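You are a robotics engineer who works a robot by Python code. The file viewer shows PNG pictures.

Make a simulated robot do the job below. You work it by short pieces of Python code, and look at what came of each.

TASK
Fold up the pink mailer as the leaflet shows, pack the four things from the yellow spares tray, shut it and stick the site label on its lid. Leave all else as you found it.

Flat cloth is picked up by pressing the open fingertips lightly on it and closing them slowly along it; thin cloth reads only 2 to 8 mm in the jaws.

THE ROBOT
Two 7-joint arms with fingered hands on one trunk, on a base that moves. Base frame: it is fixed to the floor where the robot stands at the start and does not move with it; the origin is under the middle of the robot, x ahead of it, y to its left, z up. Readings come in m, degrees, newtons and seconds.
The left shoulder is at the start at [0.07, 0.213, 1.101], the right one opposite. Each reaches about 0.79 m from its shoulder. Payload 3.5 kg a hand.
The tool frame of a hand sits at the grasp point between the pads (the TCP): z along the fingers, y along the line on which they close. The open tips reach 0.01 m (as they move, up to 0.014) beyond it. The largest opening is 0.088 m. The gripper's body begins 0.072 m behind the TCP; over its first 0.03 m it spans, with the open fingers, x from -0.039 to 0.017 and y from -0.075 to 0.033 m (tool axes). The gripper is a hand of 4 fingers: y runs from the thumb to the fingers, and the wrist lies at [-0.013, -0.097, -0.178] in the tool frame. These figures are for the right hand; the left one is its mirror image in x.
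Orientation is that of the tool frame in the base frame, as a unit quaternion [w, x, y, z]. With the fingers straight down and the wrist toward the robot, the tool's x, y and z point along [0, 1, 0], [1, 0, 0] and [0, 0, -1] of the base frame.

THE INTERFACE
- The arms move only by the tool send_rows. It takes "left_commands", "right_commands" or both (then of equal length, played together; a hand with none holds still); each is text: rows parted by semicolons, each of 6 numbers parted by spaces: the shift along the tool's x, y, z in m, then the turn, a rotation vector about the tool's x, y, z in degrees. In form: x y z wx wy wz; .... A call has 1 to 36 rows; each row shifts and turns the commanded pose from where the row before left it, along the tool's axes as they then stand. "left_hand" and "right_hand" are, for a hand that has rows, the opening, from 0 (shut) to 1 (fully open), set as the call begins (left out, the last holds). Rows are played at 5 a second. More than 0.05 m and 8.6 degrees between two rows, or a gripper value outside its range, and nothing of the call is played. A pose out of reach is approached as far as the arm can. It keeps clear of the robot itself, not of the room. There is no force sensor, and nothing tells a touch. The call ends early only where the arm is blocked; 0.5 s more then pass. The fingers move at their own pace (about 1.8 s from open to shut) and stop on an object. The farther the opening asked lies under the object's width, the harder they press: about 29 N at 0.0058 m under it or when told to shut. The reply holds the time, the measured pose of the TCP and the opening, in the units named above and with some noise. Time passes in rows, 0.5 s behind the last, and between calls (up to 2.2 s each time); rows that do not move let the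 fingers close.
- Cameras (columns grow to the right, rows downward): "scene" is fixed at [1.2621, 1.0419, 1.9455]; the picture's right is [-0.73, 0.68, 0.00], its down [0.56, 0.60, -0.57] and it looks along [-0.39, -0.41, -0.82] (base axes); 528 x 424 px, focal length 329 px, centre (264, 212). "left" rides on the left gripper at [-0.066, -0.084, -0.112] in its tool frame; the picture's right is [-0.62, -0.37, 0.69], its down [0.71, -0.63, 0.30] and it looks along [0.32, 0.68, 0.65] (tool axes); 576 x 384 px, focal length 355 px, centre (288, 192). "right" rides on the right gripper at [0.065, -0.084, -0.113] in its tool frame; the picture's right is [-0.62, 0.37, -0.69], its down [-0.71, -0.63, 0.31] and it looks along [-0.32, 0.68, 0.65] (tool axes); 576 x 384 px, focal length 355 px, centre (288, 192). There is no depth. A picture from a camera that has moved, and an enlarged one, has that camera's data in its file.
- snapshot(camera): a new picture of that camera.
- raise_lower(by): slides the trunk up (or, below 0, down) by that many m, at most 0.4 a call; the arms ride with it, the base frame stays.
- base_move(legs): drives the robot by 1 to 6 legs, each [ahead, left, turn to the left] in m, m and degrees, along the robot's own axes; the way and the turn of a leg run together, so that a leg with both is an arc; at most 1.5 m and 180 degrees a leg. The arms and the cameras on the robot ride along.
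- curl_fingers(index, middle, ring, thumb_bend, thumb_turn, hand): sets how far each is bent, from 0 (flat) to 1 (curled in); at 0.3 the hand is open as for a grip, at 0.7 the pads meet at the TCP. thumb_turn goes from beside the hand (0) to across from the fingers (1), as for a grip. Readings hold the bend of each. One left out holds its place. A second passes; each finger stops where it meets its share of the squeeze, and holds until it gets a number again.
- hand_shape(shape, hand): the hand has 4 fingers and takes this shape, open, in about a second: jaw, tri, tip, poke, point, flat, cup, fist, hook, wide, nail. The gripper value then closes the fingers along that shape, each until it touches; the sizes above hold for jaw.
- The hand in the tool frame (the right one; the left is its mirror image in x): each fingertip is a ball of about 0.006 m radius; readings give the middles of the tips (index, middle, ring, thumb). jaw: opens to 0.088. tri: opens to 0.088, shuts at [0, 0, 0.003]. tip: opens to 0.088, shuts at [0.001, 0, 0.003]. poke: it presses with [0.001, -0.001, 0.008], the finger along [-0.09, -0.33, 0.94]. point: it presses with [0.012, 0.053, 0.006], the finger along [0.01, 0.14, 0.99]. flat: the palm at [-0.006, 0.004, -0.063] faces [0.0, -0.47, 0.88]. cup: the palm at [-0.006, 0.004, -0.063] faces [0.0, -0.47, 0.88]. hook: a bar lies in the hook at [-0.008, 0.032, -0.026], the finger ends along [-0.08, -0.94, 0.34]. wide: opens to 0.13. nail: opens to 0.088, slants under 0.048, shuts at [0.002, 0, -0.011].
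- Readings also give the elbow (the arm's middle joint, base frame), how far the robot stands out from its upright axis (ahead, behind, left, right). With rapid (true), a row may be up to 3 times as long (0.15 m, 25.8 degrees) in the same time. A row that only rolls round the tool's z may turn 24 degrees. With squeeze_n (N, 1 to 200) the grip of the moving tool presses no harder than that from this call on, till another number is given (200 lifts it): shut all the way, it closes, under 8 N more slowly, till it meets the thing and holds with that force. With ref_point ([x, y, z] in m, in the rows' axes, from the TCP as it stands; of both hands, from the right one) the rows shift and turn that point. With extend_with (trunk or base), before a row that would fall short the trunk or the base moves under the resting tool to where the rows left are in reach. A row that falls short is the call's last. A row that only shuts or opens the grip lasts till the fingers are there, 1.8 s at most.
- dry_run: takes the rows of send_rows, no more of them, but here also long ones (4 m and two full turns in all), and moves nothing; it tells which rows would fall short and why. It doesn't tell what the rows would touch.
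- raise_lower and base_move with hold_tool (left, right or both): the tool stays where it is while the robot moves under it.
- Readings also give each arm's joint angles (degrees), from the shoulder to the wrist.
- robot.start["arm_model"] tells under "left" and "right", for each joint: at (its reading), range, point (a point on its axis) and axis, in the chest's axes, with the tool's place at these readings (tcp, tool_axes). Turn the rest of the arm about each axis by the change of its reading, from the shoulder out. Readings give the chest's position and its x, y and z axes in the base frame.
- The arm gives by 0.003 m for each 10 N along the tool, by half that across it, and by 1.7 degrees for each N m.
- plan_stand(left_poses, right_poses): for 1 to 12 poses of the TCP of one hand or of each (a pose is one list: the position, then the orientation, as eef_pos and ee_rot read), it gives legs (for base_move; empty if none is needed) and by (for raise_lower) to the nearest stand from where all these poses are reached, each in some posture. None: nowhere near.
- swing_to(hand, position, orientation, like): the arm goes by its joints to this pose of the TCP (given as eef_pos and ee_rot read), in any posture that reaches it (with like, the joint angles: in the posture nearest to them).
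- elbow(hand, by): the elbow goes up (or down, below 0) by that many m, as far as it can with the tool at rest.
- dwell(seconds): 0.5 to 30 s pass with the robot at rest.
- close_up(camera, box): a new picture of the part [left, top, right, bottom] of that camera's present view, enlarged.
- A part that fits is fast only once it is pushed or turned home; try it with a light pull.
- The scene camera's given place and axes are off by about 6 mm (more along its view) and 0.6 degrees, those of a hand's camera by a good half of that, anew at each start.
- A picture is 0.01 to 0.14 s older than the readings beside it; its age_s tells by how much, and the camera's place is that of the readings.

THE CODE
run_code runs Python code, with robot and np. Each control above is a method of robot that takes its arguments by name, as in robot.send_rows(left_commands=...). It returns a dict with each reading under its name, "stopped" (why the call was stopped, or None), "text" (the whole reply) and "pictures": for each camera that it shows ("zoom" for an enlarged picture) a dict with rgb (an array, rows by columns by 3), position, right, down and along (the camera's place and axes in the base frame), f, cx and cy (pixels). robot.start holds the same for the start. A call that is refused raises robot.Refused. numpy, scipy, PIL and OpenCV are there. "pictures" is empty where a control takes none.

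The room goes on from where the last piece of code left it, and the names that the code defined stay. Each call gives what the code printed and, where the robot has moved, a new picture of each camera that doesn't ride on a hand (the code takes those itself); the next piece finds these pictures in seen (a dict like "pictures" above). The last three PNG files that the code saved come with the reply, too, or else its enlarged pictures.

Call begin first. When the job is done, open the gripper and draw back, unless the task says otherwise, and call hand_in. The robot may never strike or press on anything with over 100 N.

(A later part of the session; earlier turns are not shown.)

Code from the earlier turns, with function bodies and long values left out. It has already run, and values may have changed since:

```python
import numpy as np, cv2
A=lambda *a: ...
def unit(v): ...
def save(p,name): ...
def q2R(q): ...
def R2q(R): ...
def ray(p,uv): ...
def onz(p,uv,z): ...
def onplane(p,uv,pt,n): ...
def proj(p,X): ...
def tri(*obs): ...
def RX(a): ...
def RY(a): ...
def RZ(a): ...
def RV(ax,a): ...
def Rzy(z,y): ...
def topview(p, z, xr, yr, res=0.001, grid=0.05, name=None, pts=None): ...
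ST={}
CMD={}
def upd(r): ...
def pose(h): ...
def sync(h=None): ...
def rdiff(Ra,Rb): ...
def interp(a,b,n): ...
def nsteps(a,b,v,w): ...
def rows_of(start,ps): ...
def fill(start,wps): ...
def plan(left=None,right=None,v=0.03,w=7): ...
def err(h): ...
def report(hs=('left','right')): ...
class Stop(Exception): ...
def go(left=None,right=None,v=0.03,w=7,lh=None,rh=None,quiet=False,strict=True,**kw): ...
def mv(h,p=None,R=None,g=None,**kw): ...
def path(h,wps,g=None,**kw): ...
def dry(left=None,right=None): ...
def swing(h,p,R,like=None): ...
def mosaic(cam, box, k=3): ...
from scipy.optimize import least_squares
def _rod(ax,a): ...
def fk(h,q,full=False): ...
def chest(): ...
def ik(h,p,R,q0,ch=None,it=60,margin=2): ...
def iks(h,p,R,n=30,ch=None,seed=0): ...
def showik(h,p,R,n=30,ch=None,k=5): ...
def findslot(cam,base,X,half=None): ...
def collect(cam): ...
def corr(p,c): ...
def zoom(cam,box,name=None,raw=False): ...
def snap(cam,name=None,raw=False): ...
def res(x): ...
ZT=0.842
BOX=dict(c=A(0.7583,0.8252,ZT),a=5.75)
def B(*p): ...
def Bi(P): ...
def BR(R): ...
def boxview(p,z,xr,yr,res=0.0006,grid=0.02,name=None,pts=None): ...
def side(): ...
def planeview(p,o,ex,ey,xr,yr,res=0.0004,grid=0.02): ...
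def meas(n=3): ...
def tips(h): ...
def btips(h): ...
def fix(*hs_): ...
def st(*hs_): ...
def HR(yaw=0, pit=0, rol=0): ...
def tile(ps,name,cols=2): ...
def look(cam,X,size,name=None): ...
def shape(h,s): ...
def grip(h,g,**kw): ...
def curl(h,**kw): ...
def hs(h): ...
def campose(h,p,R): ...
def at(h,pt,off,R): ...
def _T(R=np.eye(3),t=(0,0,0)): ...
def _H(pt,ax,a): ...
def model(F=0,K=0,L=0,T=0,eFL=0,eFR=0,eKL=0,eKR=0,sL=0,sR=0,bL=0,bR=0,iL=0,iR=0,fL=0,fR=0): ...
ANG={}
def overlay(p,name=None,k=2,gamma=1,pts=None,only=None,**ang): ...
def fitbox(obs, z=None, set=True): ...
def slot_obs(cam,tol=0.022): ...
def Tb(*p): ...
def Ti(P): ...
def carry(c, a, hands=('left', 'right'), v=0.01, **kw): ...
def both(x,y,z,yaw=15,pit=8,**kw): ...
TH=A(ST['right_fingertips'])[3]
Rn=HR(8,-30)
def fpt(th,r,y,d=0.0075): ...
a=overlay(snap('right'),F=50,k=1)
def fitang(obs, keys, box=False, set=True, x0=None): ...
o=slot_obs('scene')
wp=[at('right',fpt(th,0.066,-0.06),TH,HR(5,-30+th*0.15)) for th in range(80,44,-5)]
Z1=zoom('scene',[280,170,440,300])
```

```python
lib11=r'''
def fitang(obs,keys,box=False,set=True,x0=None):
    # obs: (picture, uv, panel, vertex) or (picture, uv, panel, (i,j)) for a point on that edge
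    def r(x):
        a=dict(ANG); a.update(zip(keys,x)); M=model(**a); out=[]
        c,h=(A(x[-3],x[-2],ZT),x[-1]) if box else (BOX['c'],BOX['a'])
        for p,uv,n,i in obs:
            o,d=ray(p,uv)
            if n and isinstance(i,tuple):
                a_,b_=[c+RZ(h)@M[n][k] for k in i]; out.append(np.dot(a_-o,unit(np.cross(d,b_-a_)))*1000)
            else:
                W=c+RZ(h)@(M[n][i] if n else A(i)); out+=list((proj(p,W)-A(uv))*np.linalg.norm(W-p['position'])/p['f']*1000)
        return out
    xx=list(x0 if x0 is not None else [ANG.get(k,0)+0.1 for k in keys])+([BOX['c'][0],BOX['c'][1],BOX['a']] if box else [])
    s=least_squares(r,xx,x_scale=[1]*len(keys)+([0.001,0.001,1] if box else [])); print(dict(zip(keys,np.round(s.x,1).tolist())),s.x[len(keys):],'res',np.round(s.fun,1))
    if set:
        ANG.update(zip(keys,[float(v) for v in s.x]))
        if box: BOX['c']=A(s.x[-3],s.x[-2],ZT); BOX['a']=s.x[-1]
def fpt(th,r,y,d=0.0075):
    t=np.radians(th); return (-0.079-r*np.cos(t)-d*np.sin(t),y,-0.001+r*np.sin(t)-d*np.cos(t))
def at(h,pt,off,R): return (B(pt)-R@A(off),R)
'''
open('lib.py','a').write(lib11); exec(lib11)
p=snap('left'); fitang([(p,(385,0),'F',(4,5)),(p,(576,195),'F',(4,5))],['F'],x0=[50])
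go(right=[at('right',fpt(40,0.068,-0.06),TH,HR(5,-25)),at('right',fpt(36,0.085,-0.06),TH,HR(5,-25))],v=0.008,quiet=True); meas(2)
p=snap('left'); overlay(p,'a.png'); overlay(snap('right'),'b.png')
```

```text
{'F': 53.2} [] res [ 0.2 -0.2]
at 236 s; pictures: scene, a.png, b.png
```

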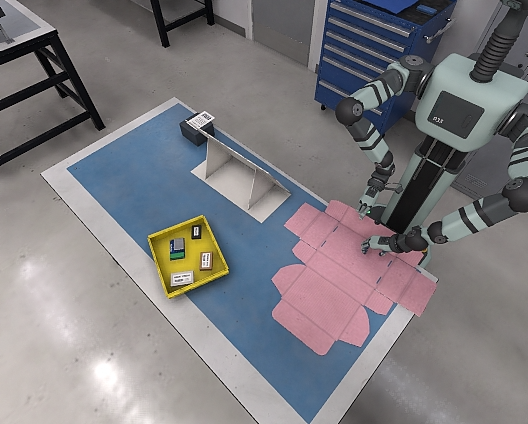

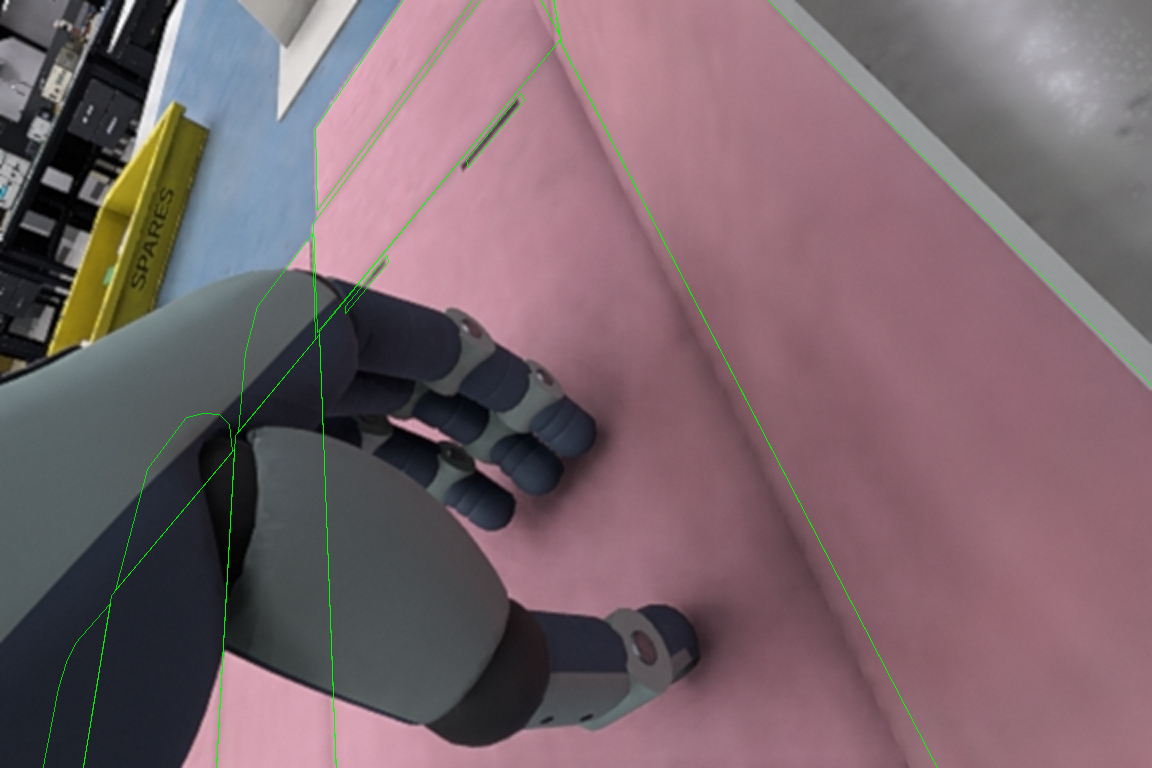

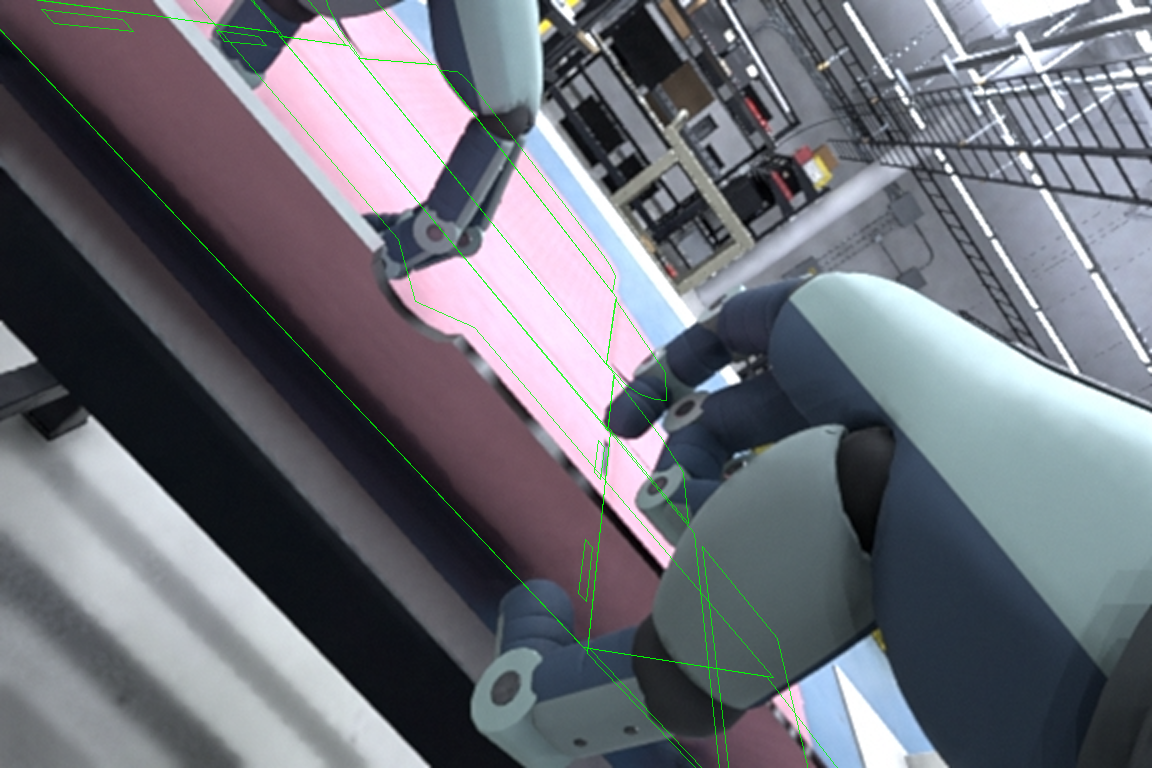

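```python
lib12=r'''
def spheres(h,q=None,ps=None,fingers=True):
    q=ST[h+'_joint angles'] if q is None else q; c,C=chest(); tp,tR,pts,axs=fk(h,q,True); pts=pts@C.T+c
    p,R=(C@tp+c,C@tR) if ps is None else ps; s=1 if h=='right' else -1; out=[]
    for t in np.linspace(0,1,6): out.append(('upper',pts[1]+(pts[3]-pts[1])*t,0.06))
    for t in np.linspace(0,1,8): out.append(('fore',pts[3]+(pts[4]-pts[3])*t,0.055-0.012*t))
    out+=[('J5',pts[4],0.042),('J6',pts[5],0.042),('J7',pts[6],0.04)]
    for n,o,r in[('flange',(-0.012,-0.055,-0.122),0.037),('palm',(-0.01,-0.03,-0.093),0.026),('palm',(-0.01,-0.005,-0.078),0.022),('palm',(0.005,0.022,-0.066),0.012),('palm',(-0.024,0.022,-0.066),0.012),('cam',(0.068,-0.09,-0.118),0.022),('cam',(0.035,-0.08,-0.13),0.012),('thenar',(0.003,-0.03,-0.058),0.015)]:
        out.append((n,p+R@(A(o)*A(s,1,1)),r))
    return out
def cloud(step=0.008,**ang):
    a=dict(ANG); a.update(ang); out={}
    for n,Q in model(**a).items():
        if n.startswith('slot'): continue
        c=Q.mean(0); P=[]
        for i in range(len(Q)):
            u,v=Q[i],Q[(i+1)%len(Q)]; m=int(np.linalg.norm(u-v)/step)+2; k=int(max(np.linalg.norm(u-c),np.linalg.norm(v-c))/step)+2
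            E=u+(v-u)*np.linspace(0,1,m)[:,None]; P.append((c+(E-c)[None]*np.linspace(0,1,k)[:,None,None]).reshape(-1,3))
        out[n]=np.vstack(P)
    return out
LEAFPTS=None
def clear(h,q=None,ps=None,M=None,k=3,show=True,**ang):
    cl={n:B(Q if M is None else Q@M[:3,:3].T+M[:3,3]) for n,Q in cloud(**ang).items()}
    if LEAFPTS is not None: cl['LEAFLET']=LEAFPTS
    best={}
    for n,c,r in spheres(h,q,ps):
        for m,Q in cl.items():
            d=np.linalg.norm(Q-c,axis=1).min()-r
            if d<best.get((n,m),9): best[(n,m)]=d
        t=Ti(c)
        if t[0]>-r and t[1]<r: best[(n,'table')]=min(best.get((n,'table'),9),t[2]+0.003-r)
    o=sorted(best.items(),key=lambda x:x[1])[:k]
    if show: print(h,[(a,b,int(d*1000)) for (a,b),d in o])
    return o[0][1]
def qfor(h,ps,q0=None):
    q,e=ik(h,ps[0],ps[1],ST[h+'_joint angles'] if q0 is None else q0,it=150)
    if e>1e-3: print('IK fails',round(e,4))
    return q
def arms(ql=None,qr=None,pl=None,pr=None):
    o=min((np.linalg.norm(c-d)-r-s,n,m) for n,c,r in spheres('left',ql,pl) for m,d,s in spheres('right',qr,pr)); print('arms',int(o[0]*1000),o[1:]); return o[0]
'''
open('lib.py','a').write(lib12); exec(lib12)
ANG['F']=52
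mv('left',B(-0.03,0.045,0.05),None,quiet=True); mv('left',B(0.02,0.05,0.06),None,quiet=True,g=0.9)
upd(robot.raise_lower(by=-0.07,hold_tool='both')); meas(2); sync(); st()
ps=(B(0.11,0.035,0.008),HR(-85,5)); q=qfor('left',ps); print(q)
for ph in (45,55,60):
    M=_H((0.079,0,0),(0,1,0),ph); clear('left',q,ps,M=M,F=64,K=ph)
zs=zoom('scene',[180,100,320,230],'a.png'); overlay(snap('left'),'b.png')
```

```text
left B [18.5 50.5 60.2] err [0. 0. 0.] rot [0. 0. 0.] op 0.0783 tips [[21.9, 4.9, 57.4], [36.5, 7.9, 57.2], [49.5, 9.4, 60.7], [9.7, 95.8, 58.3]] J [108, 18, 38, 76, 6, -29, -84]
right B [-122.2  -56.5   44.9] err [0. 0. 0.] rot [0. 0. 0.] op 0.0435 tips [[-100.5, -53.5, 65.6], [-141.8, -65.8, 80.0], [-145.3, -79.8, 84.0], [-153.7, -58.1, 44.1]] J [80, 33, 68, 130, 34, 85, -41]
IK fails 0.0247
[ 78.0037  -6.2571  32.2877   4.       0.1531 -66.1585 -83.2077]
left [('fore', 'eFL', -2), ('fore', 'F', 0), ('J5', 'F', 5)]
left [('fore', 'eFL', -18), ('J5', 'eFL', -17), ('fore', 'F', -15)]
left [('fore', 'eFL', -14), ('J5', 'eFL', -13), ('fore', 'F', -11)]
at 241 s; pictures: scene, a.png, b.png
```

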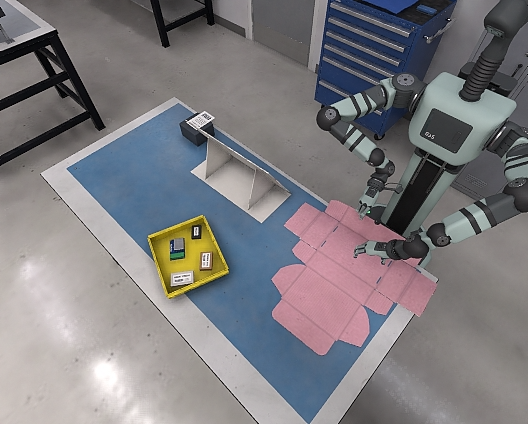

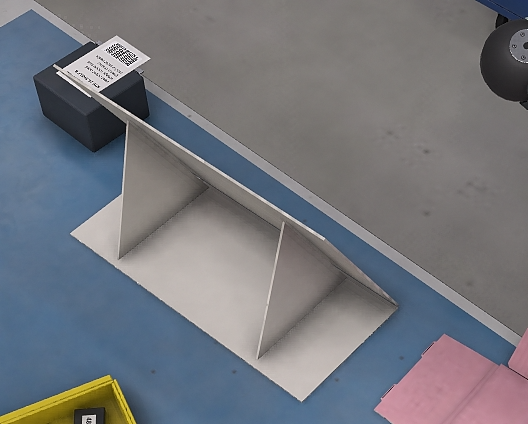

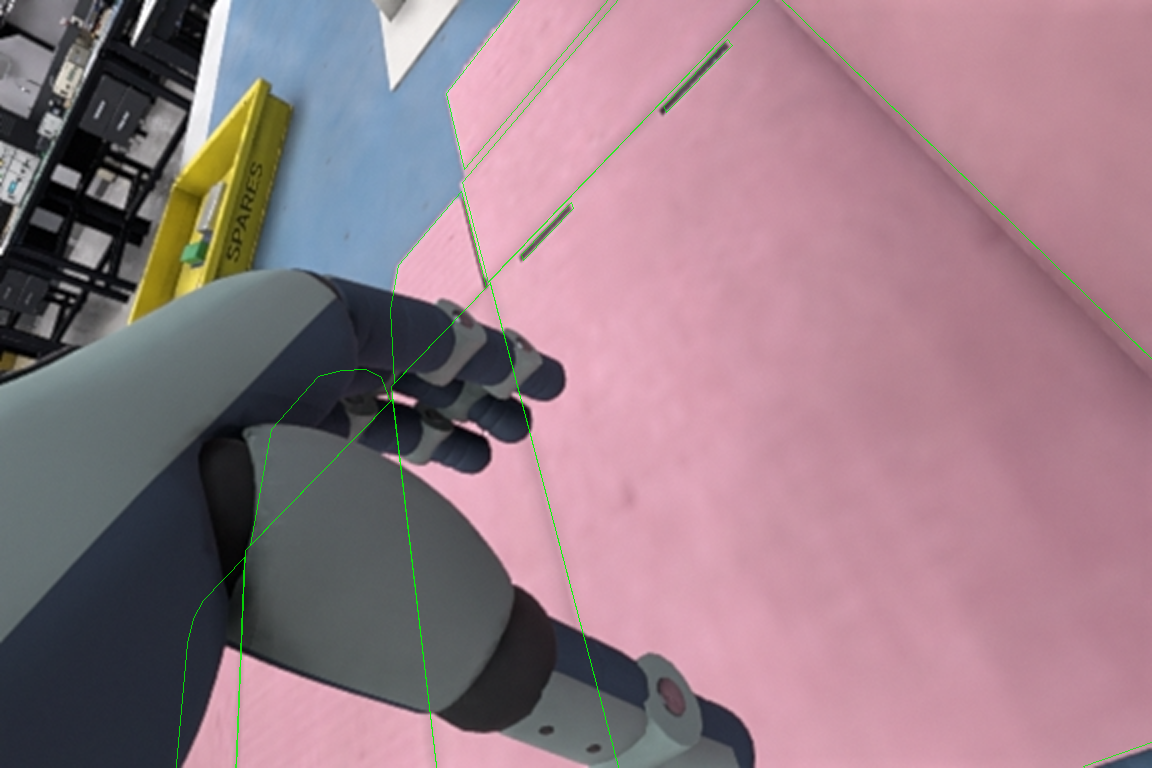

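```python
# leaflet board corners
p1=onz(zs,(397,307),0.843); p2=onz(zs,(303,400),0.843); p3=onz(zs,(70,234),0.843); print(p1,p2,p3)
u=unit(p3-p2); top=onplane(zs,(323,238),p1,u); print('top',top,np.linalg.norm(p3-p2))
LEAFPTS=np.array([p1+(top-p1)*a+u*b for a in np.linspace(0,1,20) for b in np.linspace(0,0.41,25)]+[p2+(top-p2)*a+u*b for a in np.linspace(0,1,15) for b in (0.075,0.33)])
go(right=[(CMD['right'][0]+A(-0.02,-0.02,0.01),None)],quiet=True)
shape('right','point'); meas(2); hs('right'); PT={'right':A(ST['right_fingertips'])[0]}
pl=(B(0.01,0.015,0.002),HR(-78)); ql=qfor('left',pl); print(ql); clear('left',ql,pl,F=122)
q=None
for th in (45,70,95,122):
    ps=at('right',fpt(th,0.064,-0.03),PT['right'],HR(25,-45+(th-45)*0.3)); q=qfor('right',ps,q); print(th,np.round(q)); clear('right',q,ps,F=th); arms(ql,q,pl,ps)
```

```text
[0.6063 0.4859 0.843 ] [0.792  0.5093 0.843 ] [0.8447 0.0958 0.843 ]
top [0.7572 0.5051 1.1093] 0.4168979715600758
right point 0.0807 [0.29, 1.0, 1.0, 0.99, 0.87] [[11.9, 52.5, -0.5], [-8.2, -6.2, -48.4], [-20.7, -7.6, -52.2], [15.2, 25.2, -22.0]]
[ 98.9726  12.0681  39.1815  70.1527   4.3582 -24.0128 -82.6169]
left [('thenar', 'F', 24), ('palm', 'F', 32), ('flange', 'F', 37)]
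45 [ 93. -18.   6. 122.  28. 113.  20.]
right [('palm', 'F', 30), ('palm', 'eFR', 40), ('thenar', 'F', 73)]
arms 164 ('cam', 'palm')
70 [103. -21.   8. 127.  36. 101.  30.]
right [('palm', 'F', 35), ('palm', 'eFR', 45), ('thenar', 'F', 77)]
arms 144 ('cam', 'palm')
IK fails 0.0051
95 [103. -21.  14. 125.  82.  92.  71.]
right [('palm', 'F', 42), ('palm', 'eFR', 51), ('thenar', 'F', 79)]
arms 127 ('cam', 'palm')
IK fails 0.0407
122 [103. -21.  16. 124.  82.  88.  70.]
right [('palm', 'F', 49), ('palm', 'eFR', 58), ('thenar', 'table', 67)]
arms 99 ('palm', 'palm')
at 245 s; pictures: scene
```

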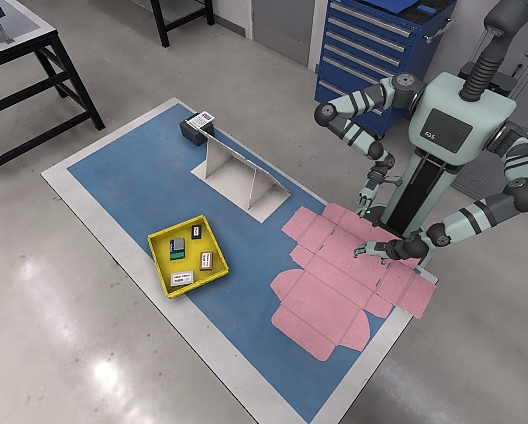

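```python
st(); overlay(zoom('scene',[260,180,460,370]),'a.png')
o=slot_obs('scene',tol=0.04); print(len(o)); fitbox(o); print(Ti(BOX['c']))
overlay(zoom('scene',[260,180,460,370]),'b.png')
```

```text
left B [18.5 50.4 60.1] err [ 0.  -0.1 -0. ] rot [0. 0. 0.] op 0.0783 tips [[21.9, 4.8, 57.3], [36.5, 7.8, 57.1], [49.6, 9.3, 60.7], [9.8, 95.7, 58.3]] J [108, 18, 38, 76, 6, -29, -84]
right B [-145.6  -72.1   56.1] err [-0.7  1.3  1.2] rot [0. 0. 0.] op 0.0807 tips [[-99.4, -56.5, 78.8], [-170.9, -82.5, 97.3], [-172.9, -95.2, 100.2], [-133.3, -55.9, 86.7]] J [80, 38, 68, 137, 34, 87, -43]
4
box [0.6402 0.852  9.8372] res mm [-0.2  0.1 -0.2 -0.3  0.2  0.3  0.3 -0. ]
[ 0.1352 -0.2683  0.    ]
at 245 s; pictures: a.png, b.png
```

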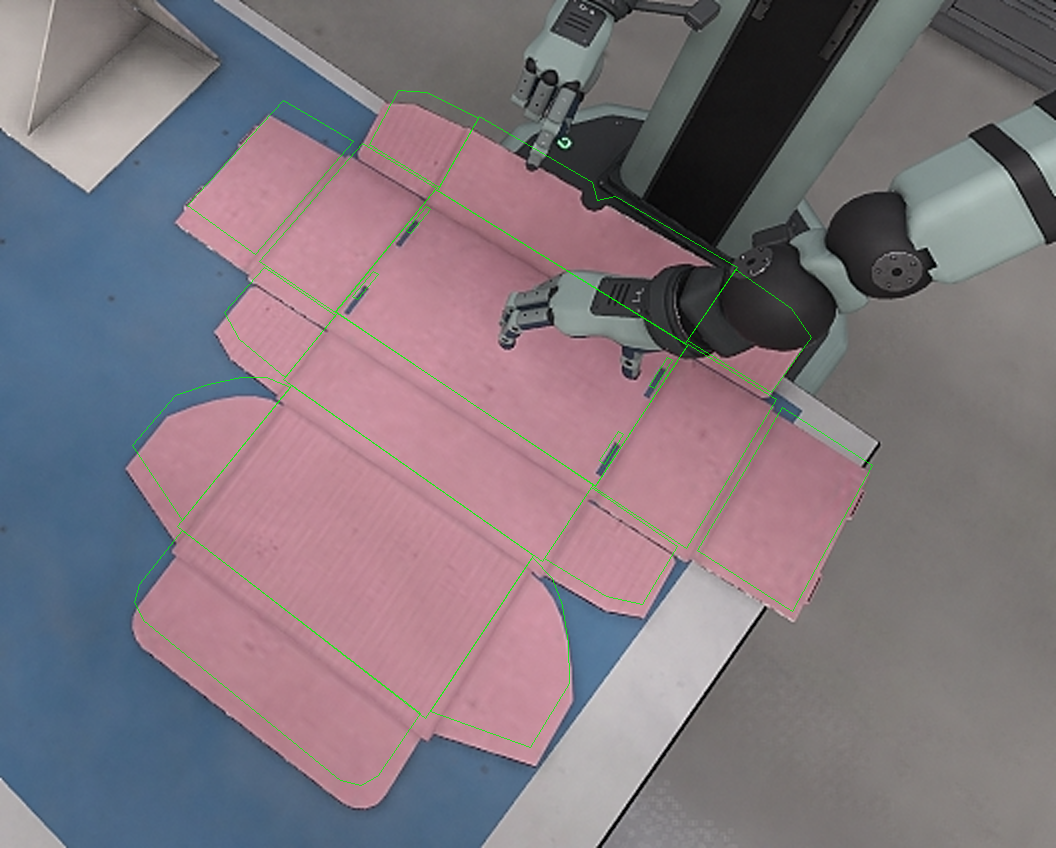

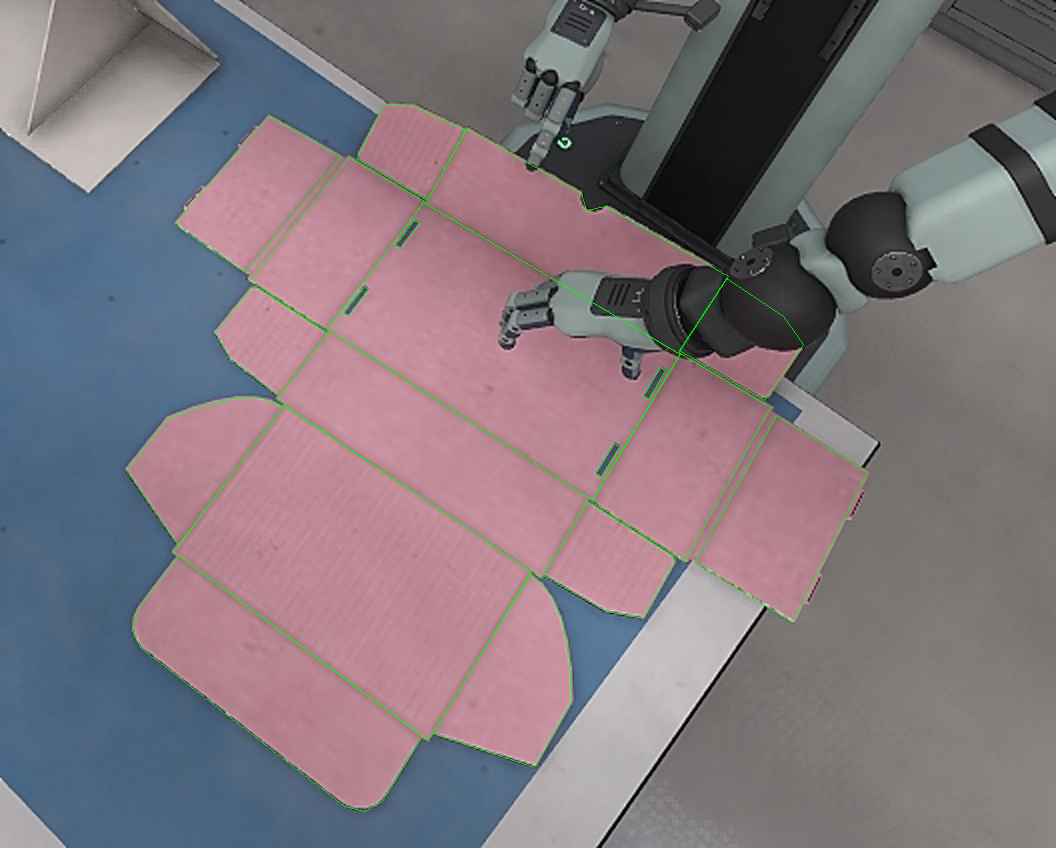

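```python
def fp(th,r=0.064,y=-0.028): return at('right',fpt(th,r,y),PT['right'],HR(15,-40+(th-45)*0.3))
dry(right=[fp(38,0.085),fp(40),fp(70),fp(95),fp(122)],left=[(B(0.01,0.015,0.03),HR(-78))]*5)
go(right=[fp(38,0.095)],left=[(B(0.012,0.015,0.03),HR(-78))],lh=1.0,quiet=True); fix('left','right')
mv('left',B(0.012,0.015,0.003),v=0.006,quiet=True); 
go(right=[fp(42)],v=0.008,quiet=True); meas(1); st()
go(right=[fp(th) for th in range(45,101,5)],v=0.008,quiet=True); meas(1); st()
fitbox(slot_obs('scene'))
ANG['F']=98; overlay(snap('left'),'a.png'); overlay(zoom('scene',[280,180,440,310]),'b.png')
```

```text
every row is in reach
left fingertips at the last pose, as now bent (base frame): [[0.66, 0.824, 0.87], [0.674, 0.83, 0.87], [0.686, 0.834, 0.873], [0.631, 0.911, 0.871]]
right fingertips at the last pose, as now bent (base frame): [[0.594, 0.816, 0.9], [0.539, 0.769, 0.928], [0.541, 0.755, 0.933], [0.564, 0.806, 0.913]]
left B [13.2 15.4  8.7] err [1.2 0.4 5.7] rot [-1.2 -1.   0.1] op 0.0789 tips [[18.2, -32.4, 7.6], [33.3, -31.0, 7.8], [46.1, -29.6, 10.5], [3.3, 62.3, 7.0]] J [98, 12, 39, 66, 3, -26, -82]
right B [-166.2  -50.6    0.7] err [ 0.3 -0.9 -0.8] rot [-0.2  0.3  0.1] op 0.0807 tips [[-130.4, -28.7, 34.7], [-199.0, -67.9, 33.4], [-199.4, -80.8, 35.7], [-165.5, -34.6, 33.8]] J [89, 2, 29, 122, 52, 108, 16]
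left B [14.9 12.4  8.8] err [ 2.9 -2.6  5.8] rot [-0.8 -1.1  0.3] op 0.0785 tips [[20.1, -35.3, 7.4], [34.7, -34.0, 7.1], [48.0, -32.4, 10.4], [4.0, 59.4, 6.9]] J [98, 12, 40, 66, 5, -26, -82]
right B [-129.1  -51.1   39. ] err [-10.6   0.8  -2.9] rot [ 1.  -2.7  0.3] op 0.0001 tips [[-83.0, -27.1, 65.0], [-153.1, -66.0, 79.7], [-152.8, -78.7, 82.8], [-120.8, -32.9, 69.8]] J [120, -21, 9, 128, 2, 74, 5]
box [0.6403 0.8519 9.8505] res mm [-0.2 -0.1  0.1  0.2  0.1 -0. ]
at 260 s; pictures: scene, a.png, b.png
```

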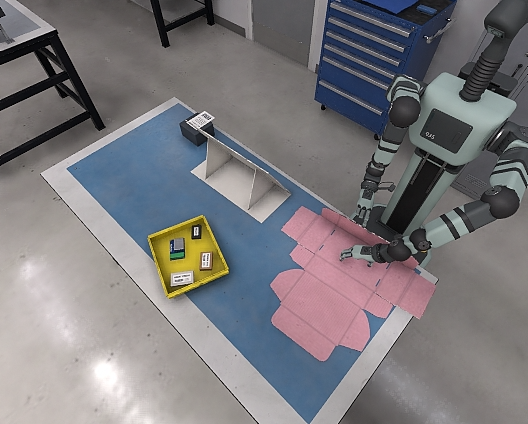

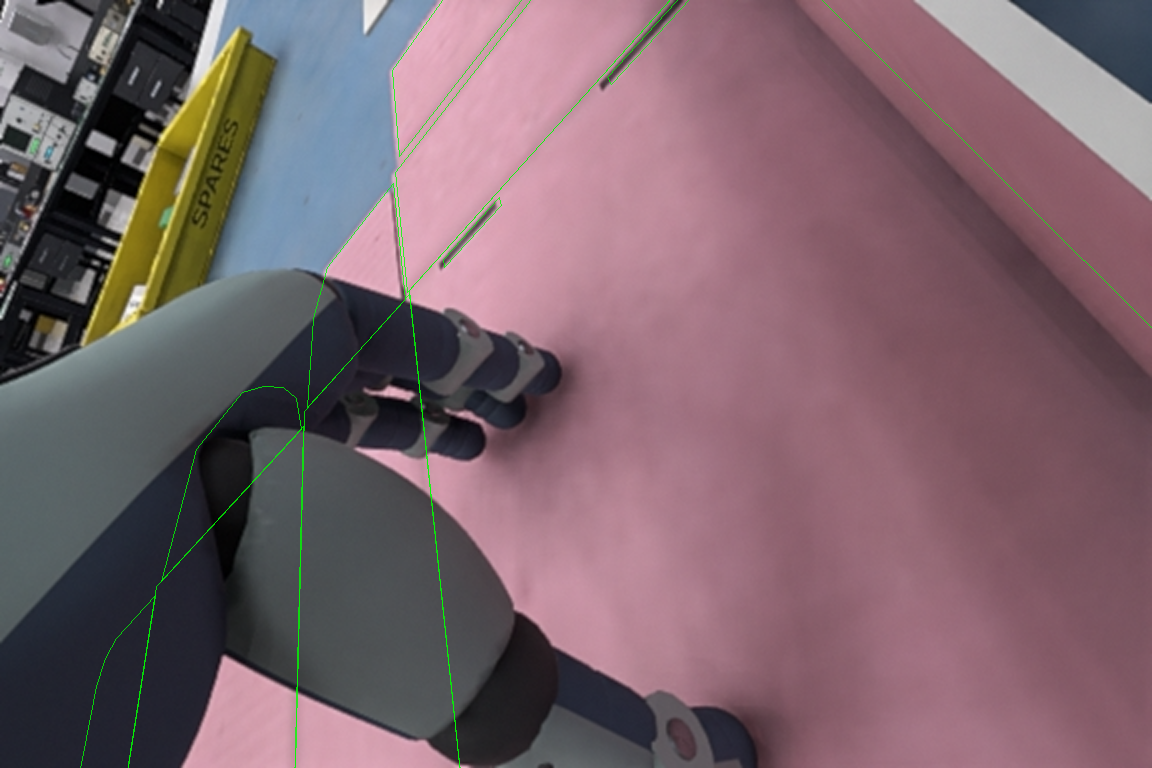

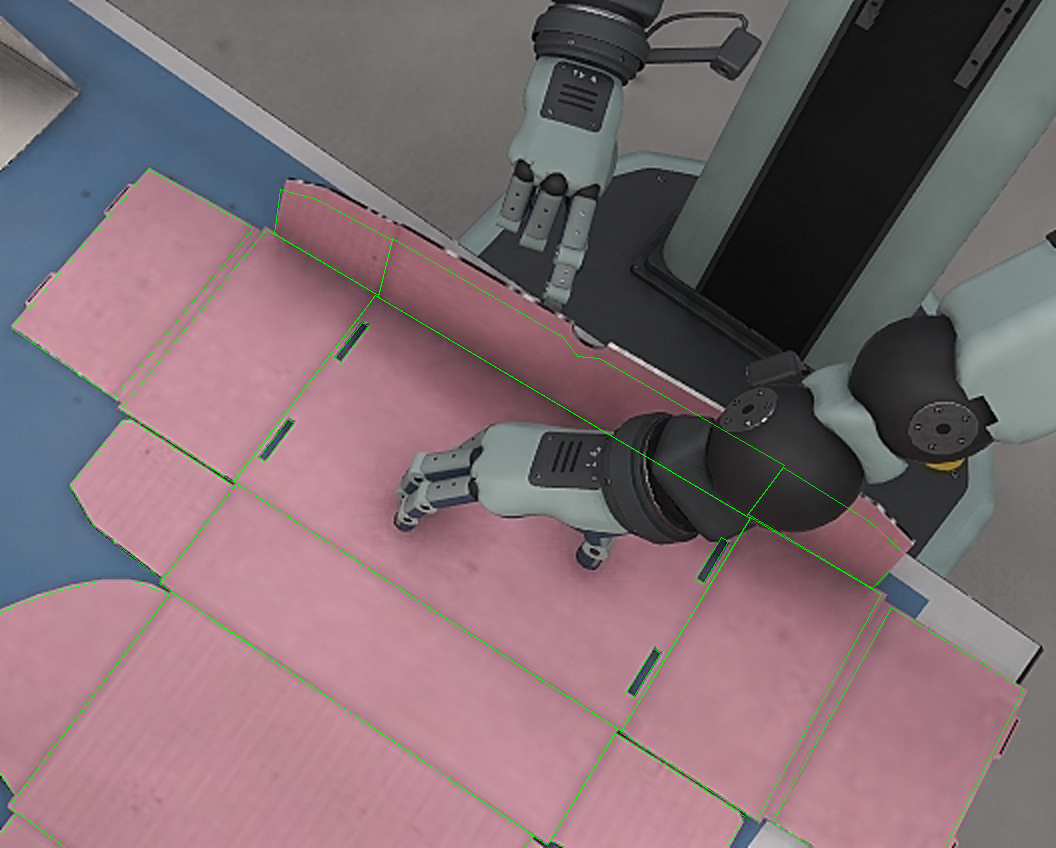

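```python
meas(2); st(); print(ST['right_elbow'],ST['chest position']); print(ST['last']['text'][:200])
p=snap('left'); fitang([(p,(457,0),'F',(4,5)),(p,(576,100),'F',(4,5))],['F'],x0=[90])
dry(right=[fp(110),fp(122)])
```

```text
left B [15.1 12.3  9. ] err [ 3.1 -2.9  6. ] rot [-1.2 -1.2  0.2] op 0.0766 tips [[20.2, -35.4, 7.9], [34.7, -34.2, 7.6], [48.1, -32.6, 10.9], [5.0, 58.5, 6.9]] J [98, 12, 40, 66, 4, -26, -82]
right B [-128.   -51.3   38.8] err [-9.4  0.4 -3.2] rot [ 1.1 -2.8  0.1] op 0.0806 tips [[-85.5, -27.5, 62.9], [-152.1, -66.2, 79.3], [-151.9, -79.0, 82.4], [-119.7, -33.2, 69.6]] J [120, -21, 9, 128, 2, 74, 5]
[0.398, 0.7209, 1.2926] [0.0696, 0.8042, 1.181]
time_s: 255.7
left_eef_pos: [0.6518, 0.8683, 0.8508]
left_ee_rot: [0.01, 0.981, 0.192, 0.007]
left_opening: 0.0775
left_shape: jaw
left_bend: [0.31, 0.29, 0.3, 0.38, 0.97]
left_fingertips: [[-0.0051, 
{'F': 93.7} [] res [ 0. -0.]
every row is in reach
right fingertips at the last pose, as now bent (base frame): [[0.586, 0.815, 0.9], [0.529, 0.767, 0.925], [0.531, 0.753, 0.93], [0.554, 0.804, 0.912]]
at 265 s; pictures: scene
```

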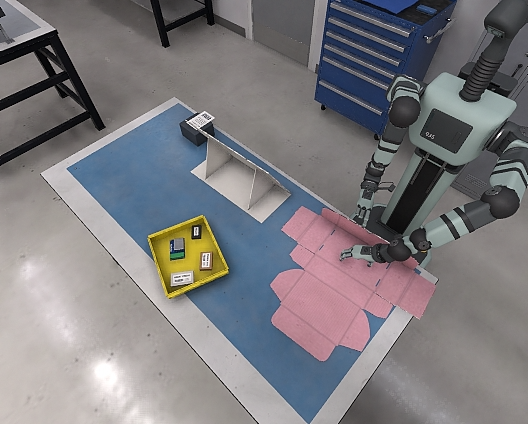

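```python
r=upd(robot.elbow(hand='right',by=-0.08)); print(r['stopped']); meas(1); st(); print(ST['right_elbow'])
overlay(snap('left'),'a.png')
```

```text
None
left B [15.1 12.3  9.1] err [ 3.2 -2.8  6.1] rot [-1.  -1.   0.3] op 0.0774 tips [[20.3, -35.4, 7.8], [34.8, -34.3, 6.8], [48.2, -32.5, 10.8], [4.5, 57.6, 7.0]] J [98, 12, 40, 66, 4, -26, -82]
right B [-126.3  -51.2   40.9] err [-7.7  0.5 -1. ] rot [ 1.1 -2.9  0.2] op 0.0004 tips [[-84.5, -27.2, 63.9], [-150.5, -66.1, 81.4], [-150.2, -78.9, 84.5], [-118.1, -33.1, 71.8]] J [103, 15, 18, 127, -51, 69, -83]
[0.4375, 0.5459, 1.2209]
at 270 s; pictures: scene, a.png
```

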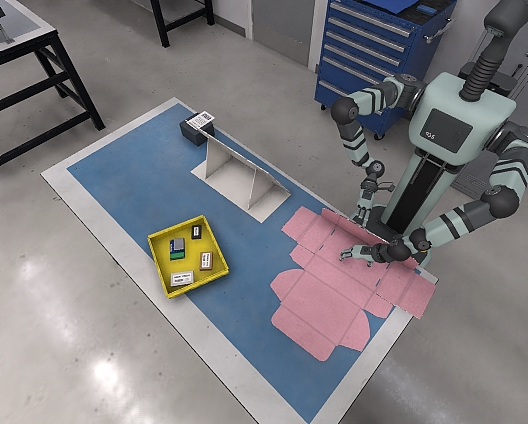

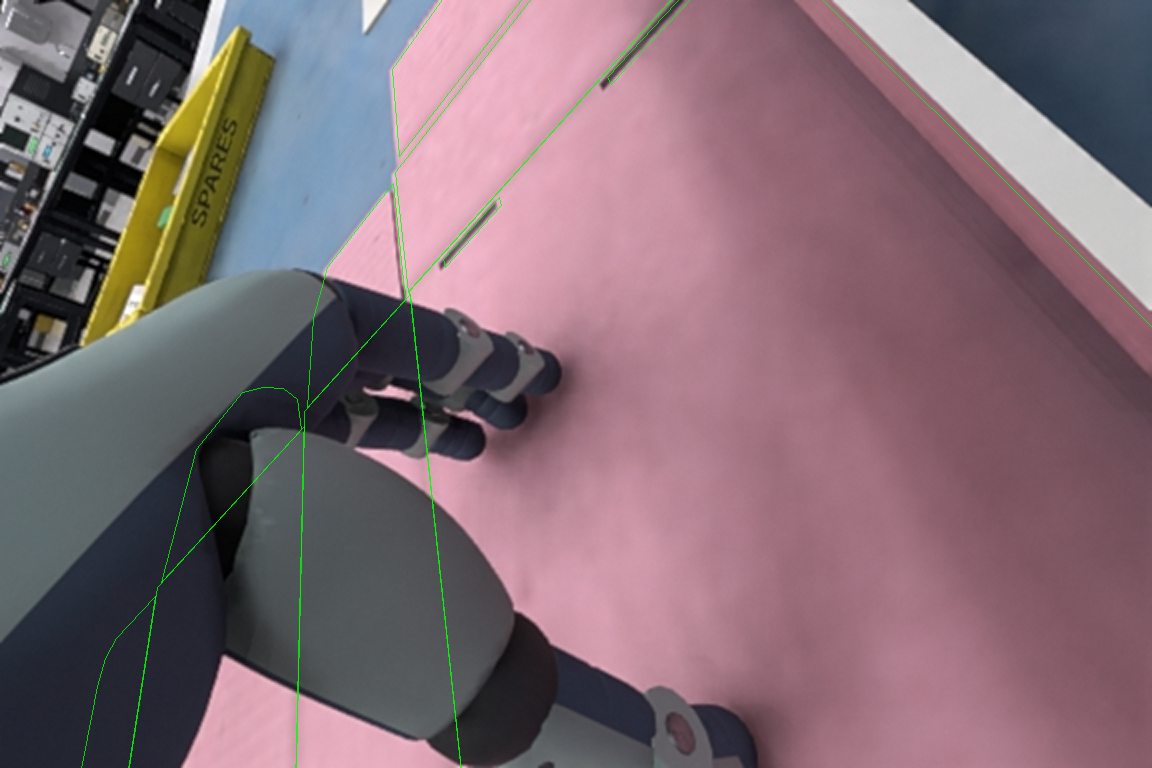

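```python
print(ST['last']['text']); print([k for k in ST['last']])
```

```text
time_s: 255.7
left_eef_pos: [0.6518, 0.8683, 0.8508]
left_ee_rot: [0.01, 0.981, 0.192, 0.007]
left_opening: 0.0775
left_shape: jaw
left_bend: [0.31, 0.29, 0.3, 0.38, 0.97]
left_fingertips: [[-0.0051, 0.0477, 0.0023], [0.009, 0.051, 0.0032], [0.0228, 0.0509, -0.0003], [-0.0011, -0.0472, 0.0006]]
left_joint angles: [98.1, 11.8, 40.3, 65.9, 4.6, -25.6, -82.1]
left_elbow: [0.4141, 1.0831, 1.2004]
right_eef_pos: [0.5212, 0.7801, 0.8807]
right_ee_rot: [0.124, 0.522, 0.822, 0.191]
right_opening: 0.0807
right_shape: point
right_bend: [0.3, 1.0, 1.0, 0.99, 0.87]
right_fingertips: [[0.0111, 0.0519, -0.0006], [-0.0082, -0.0062, -0.0484], [-0.0206, -0.0076, -0.0525], [0.0152, 0.0252, -0.022]]
right_joint angles: [119.9, -21.5, 9.3, 128.4, 2.2, 74.1, 4.7]
right_elbow: [0.392, 0.7216, 1.2906]
right hand out of reach, approached as far as the arm can: row 11 (row 11: the arm would meet the robot's body; short by 0.005 m and 2.0 degrees)
right joints allow a turn about the tool's z of: [0.0, 0.0]
trunk travel left (down, up): [-0.745, 0.095]
robot x, y, heading: [0.0648, 0.8056, 3.5]
stands out: [0.637, 0.265, 0.331, 0.281]
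chest position: [0.0691, 0.8045, 1.181]
chest axes: [[0.9981, 0.062, -0.0017], [-0.062, 0.9981, -0.0004], [0.0016, 0.0005, 1.0]]
['stopped', 'text', 'time_s', 'left_eef_pos', 'left_ee_rot', 'left_opening', 'left_shape', 'left_bend', 'left_fingertips', 'left_joint angles', 'left_elbow', 'right_eef_pos', 'right_ee_rot', 'right_opening', 'right_shape', 'right_bend', 'right_fingertips', 'right_joint angles', 'right_elbow', 'right hand out of reach, approached as far as the arm can', "right joints allow a turn about the tool's z of", 'trunk travel left (down, up)', 'robot x, y, heading', 'stands out', 'chest position', 'chest axes', 'pictures']
at 270 s; pictures: none, as the robot has not moved
```

```python
lib13=r'''
def go(left=None,right=None,v=0.03,w=7,lh=None,rh=None,quiet=True,strict=True,**kw):
    P=plan(left,right,v,w); n=len(next(iter(P.values())))
    for i in range(0,n,36):
        a=dict(kw)
        for h in P: a[h+'_commands']=rows_of(CMD[h],P[h][i:i+36])
        if i==0:
            if lh is not None: a['left_hand']=lh
            if rh is not None: a['right_hand']=rh
        r=upd(robot.send_rows(**a)); ST['last']=r
        for h in P: CMD[h]=P[h][i:i+36][-1]
        odd=[l for l in r['text'].split('\n') if l.split(':')[0] not in robot.start]
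        bad=r['stopped'] or any('reach' in l or 'short' in l or 'block' in l for l in odd)
        if odd: print('NOTE',odd)
        if bad:
            print('STOPPED',r['stopped'],'chunk',i,'of',n); st(*P)
            for h in P: sync(h)
            if strict: raise Stop(str(r['stopped']))
            return r
    if not quiet: st(*P)
    return r
'''
open('lib.py','a').write(lib13); exec(lib13)
sync('right')
go(right=[fp(th) for th in range(100,121,5)],v=0.006); meas(1); st()
ANG['F']=118; p=snap('left'); overlay(p,'a.png'); Z1=zoom('scene',[280,180,440,310]); overlay(Z1,'b.png')
```

```text
NOTE ["right joints allow a turn about the tool's z of: [10.0, -170.0]"]
left B [15.1 12.8  9.1] err [ 3.2 -2.3  6.1] rot [-1.  -1.   0.3] op 0.0773 tips [[20.3, -34.9, 7.8], [34.8, -33.8, 6.8], [48.2, -32.0, 10.8], [3.8, 58.8, 6.7]] J [98, 12, 40, 66, 4, -26, -82]
right B [-100.8  -53.    40.2] err [-2.1 -0.6 -1.7] rot [ 0.1 -0.1  0.1] op 0.0004 tips [[-54.9, -29.6, 56.6], [-118.4, -66.3, 84.5], [-117.7, -78.9, 87.9], [-88.0, -33.8, 68.8]] J [100, 30, 50, 122, 16, 56, -49]
at 275 s; pictures: scene, a.png, b.png
```

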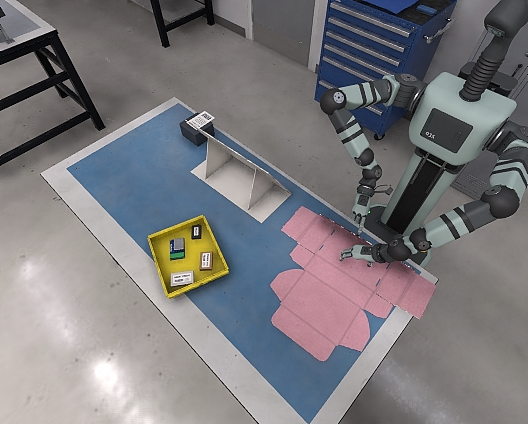

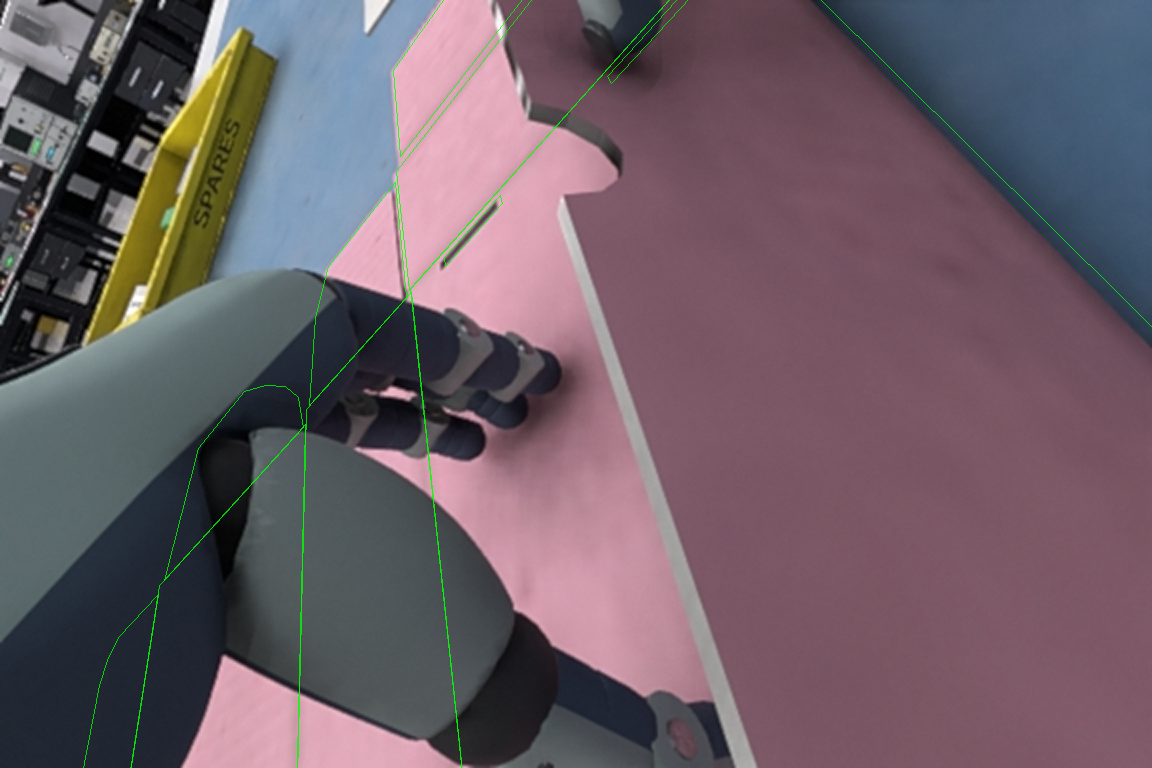

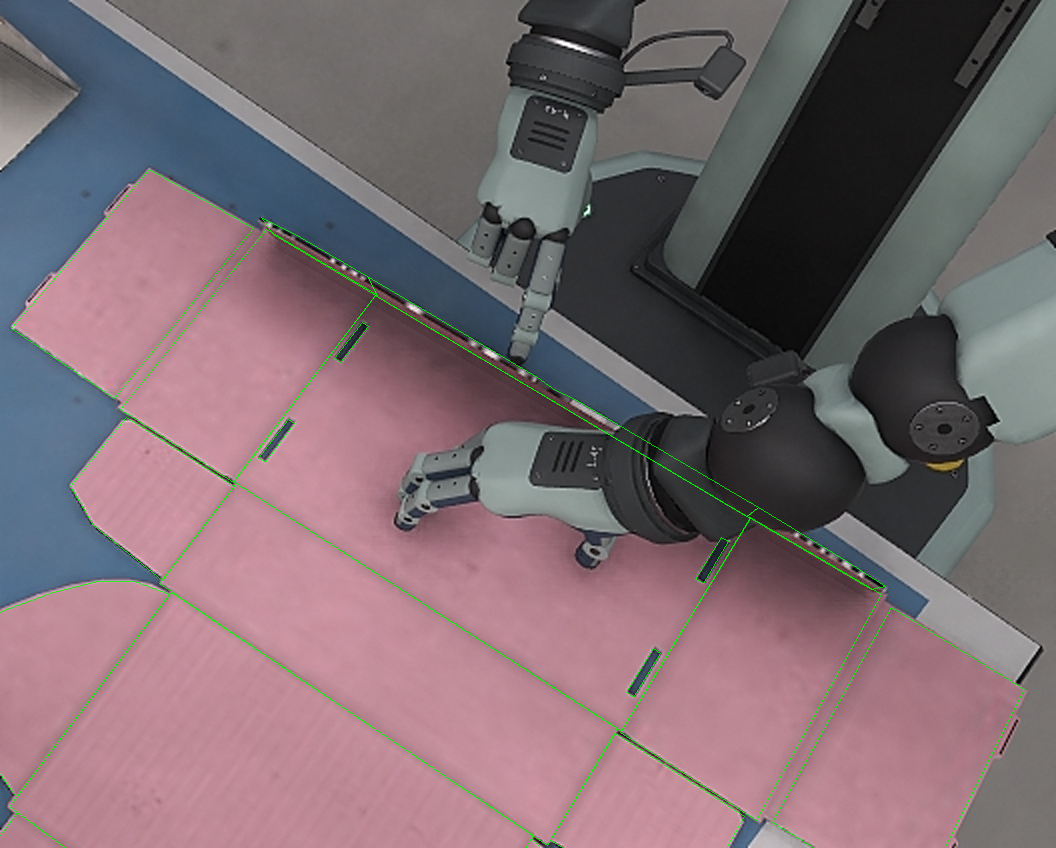

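```python
fitang([(p,(280,100),'F',4),(p,(366,384),'F',(4,5))],['F'],x0=[118])
go(right=[fp(th) for th in range(115,69,-5)],v=0.008); meas(2); st()
ANG['F']=90; p=snap('left'); overlay(p,'a.png'); Z1=zoom('scene',[280,180,440,310]); overlay(Z1,'b.png')
```

```text
{'F': 122.5} [] res [ 0.5  0.8 -1.5]
NOTE ["right joints allow a turn about the tool's z of: [0.0, -170.0]"]
left B [14.9 13.6  9.7] err [ 3.  -1.6  6.7] rot [-1.  -1.1  0.2] op 0.0772 tips [[20.1, -34.1, 8.4], [33.4, -33.8, 7.7], [48.0, -31.3, 11.4], [4.0, 59.1, 7.2]] J [98, 12, 40, 66, 4, -26, -82]
right B [-148.1  -51.3   27. ] err [-0.7 -0.4 -0.9] rot [-0.   0.1 -0. ] op 0.0806 tips [[-108.8, -28.6, 54.4], [-176.0, -67.3, 64.5], [-176.1, -80.1, 67.3], [-142.8, -34.2, 59.1]] J [68, 32, 42, 126, -84, 55, -145]
at 283 s; pictures: scene, a.png, b.png
```

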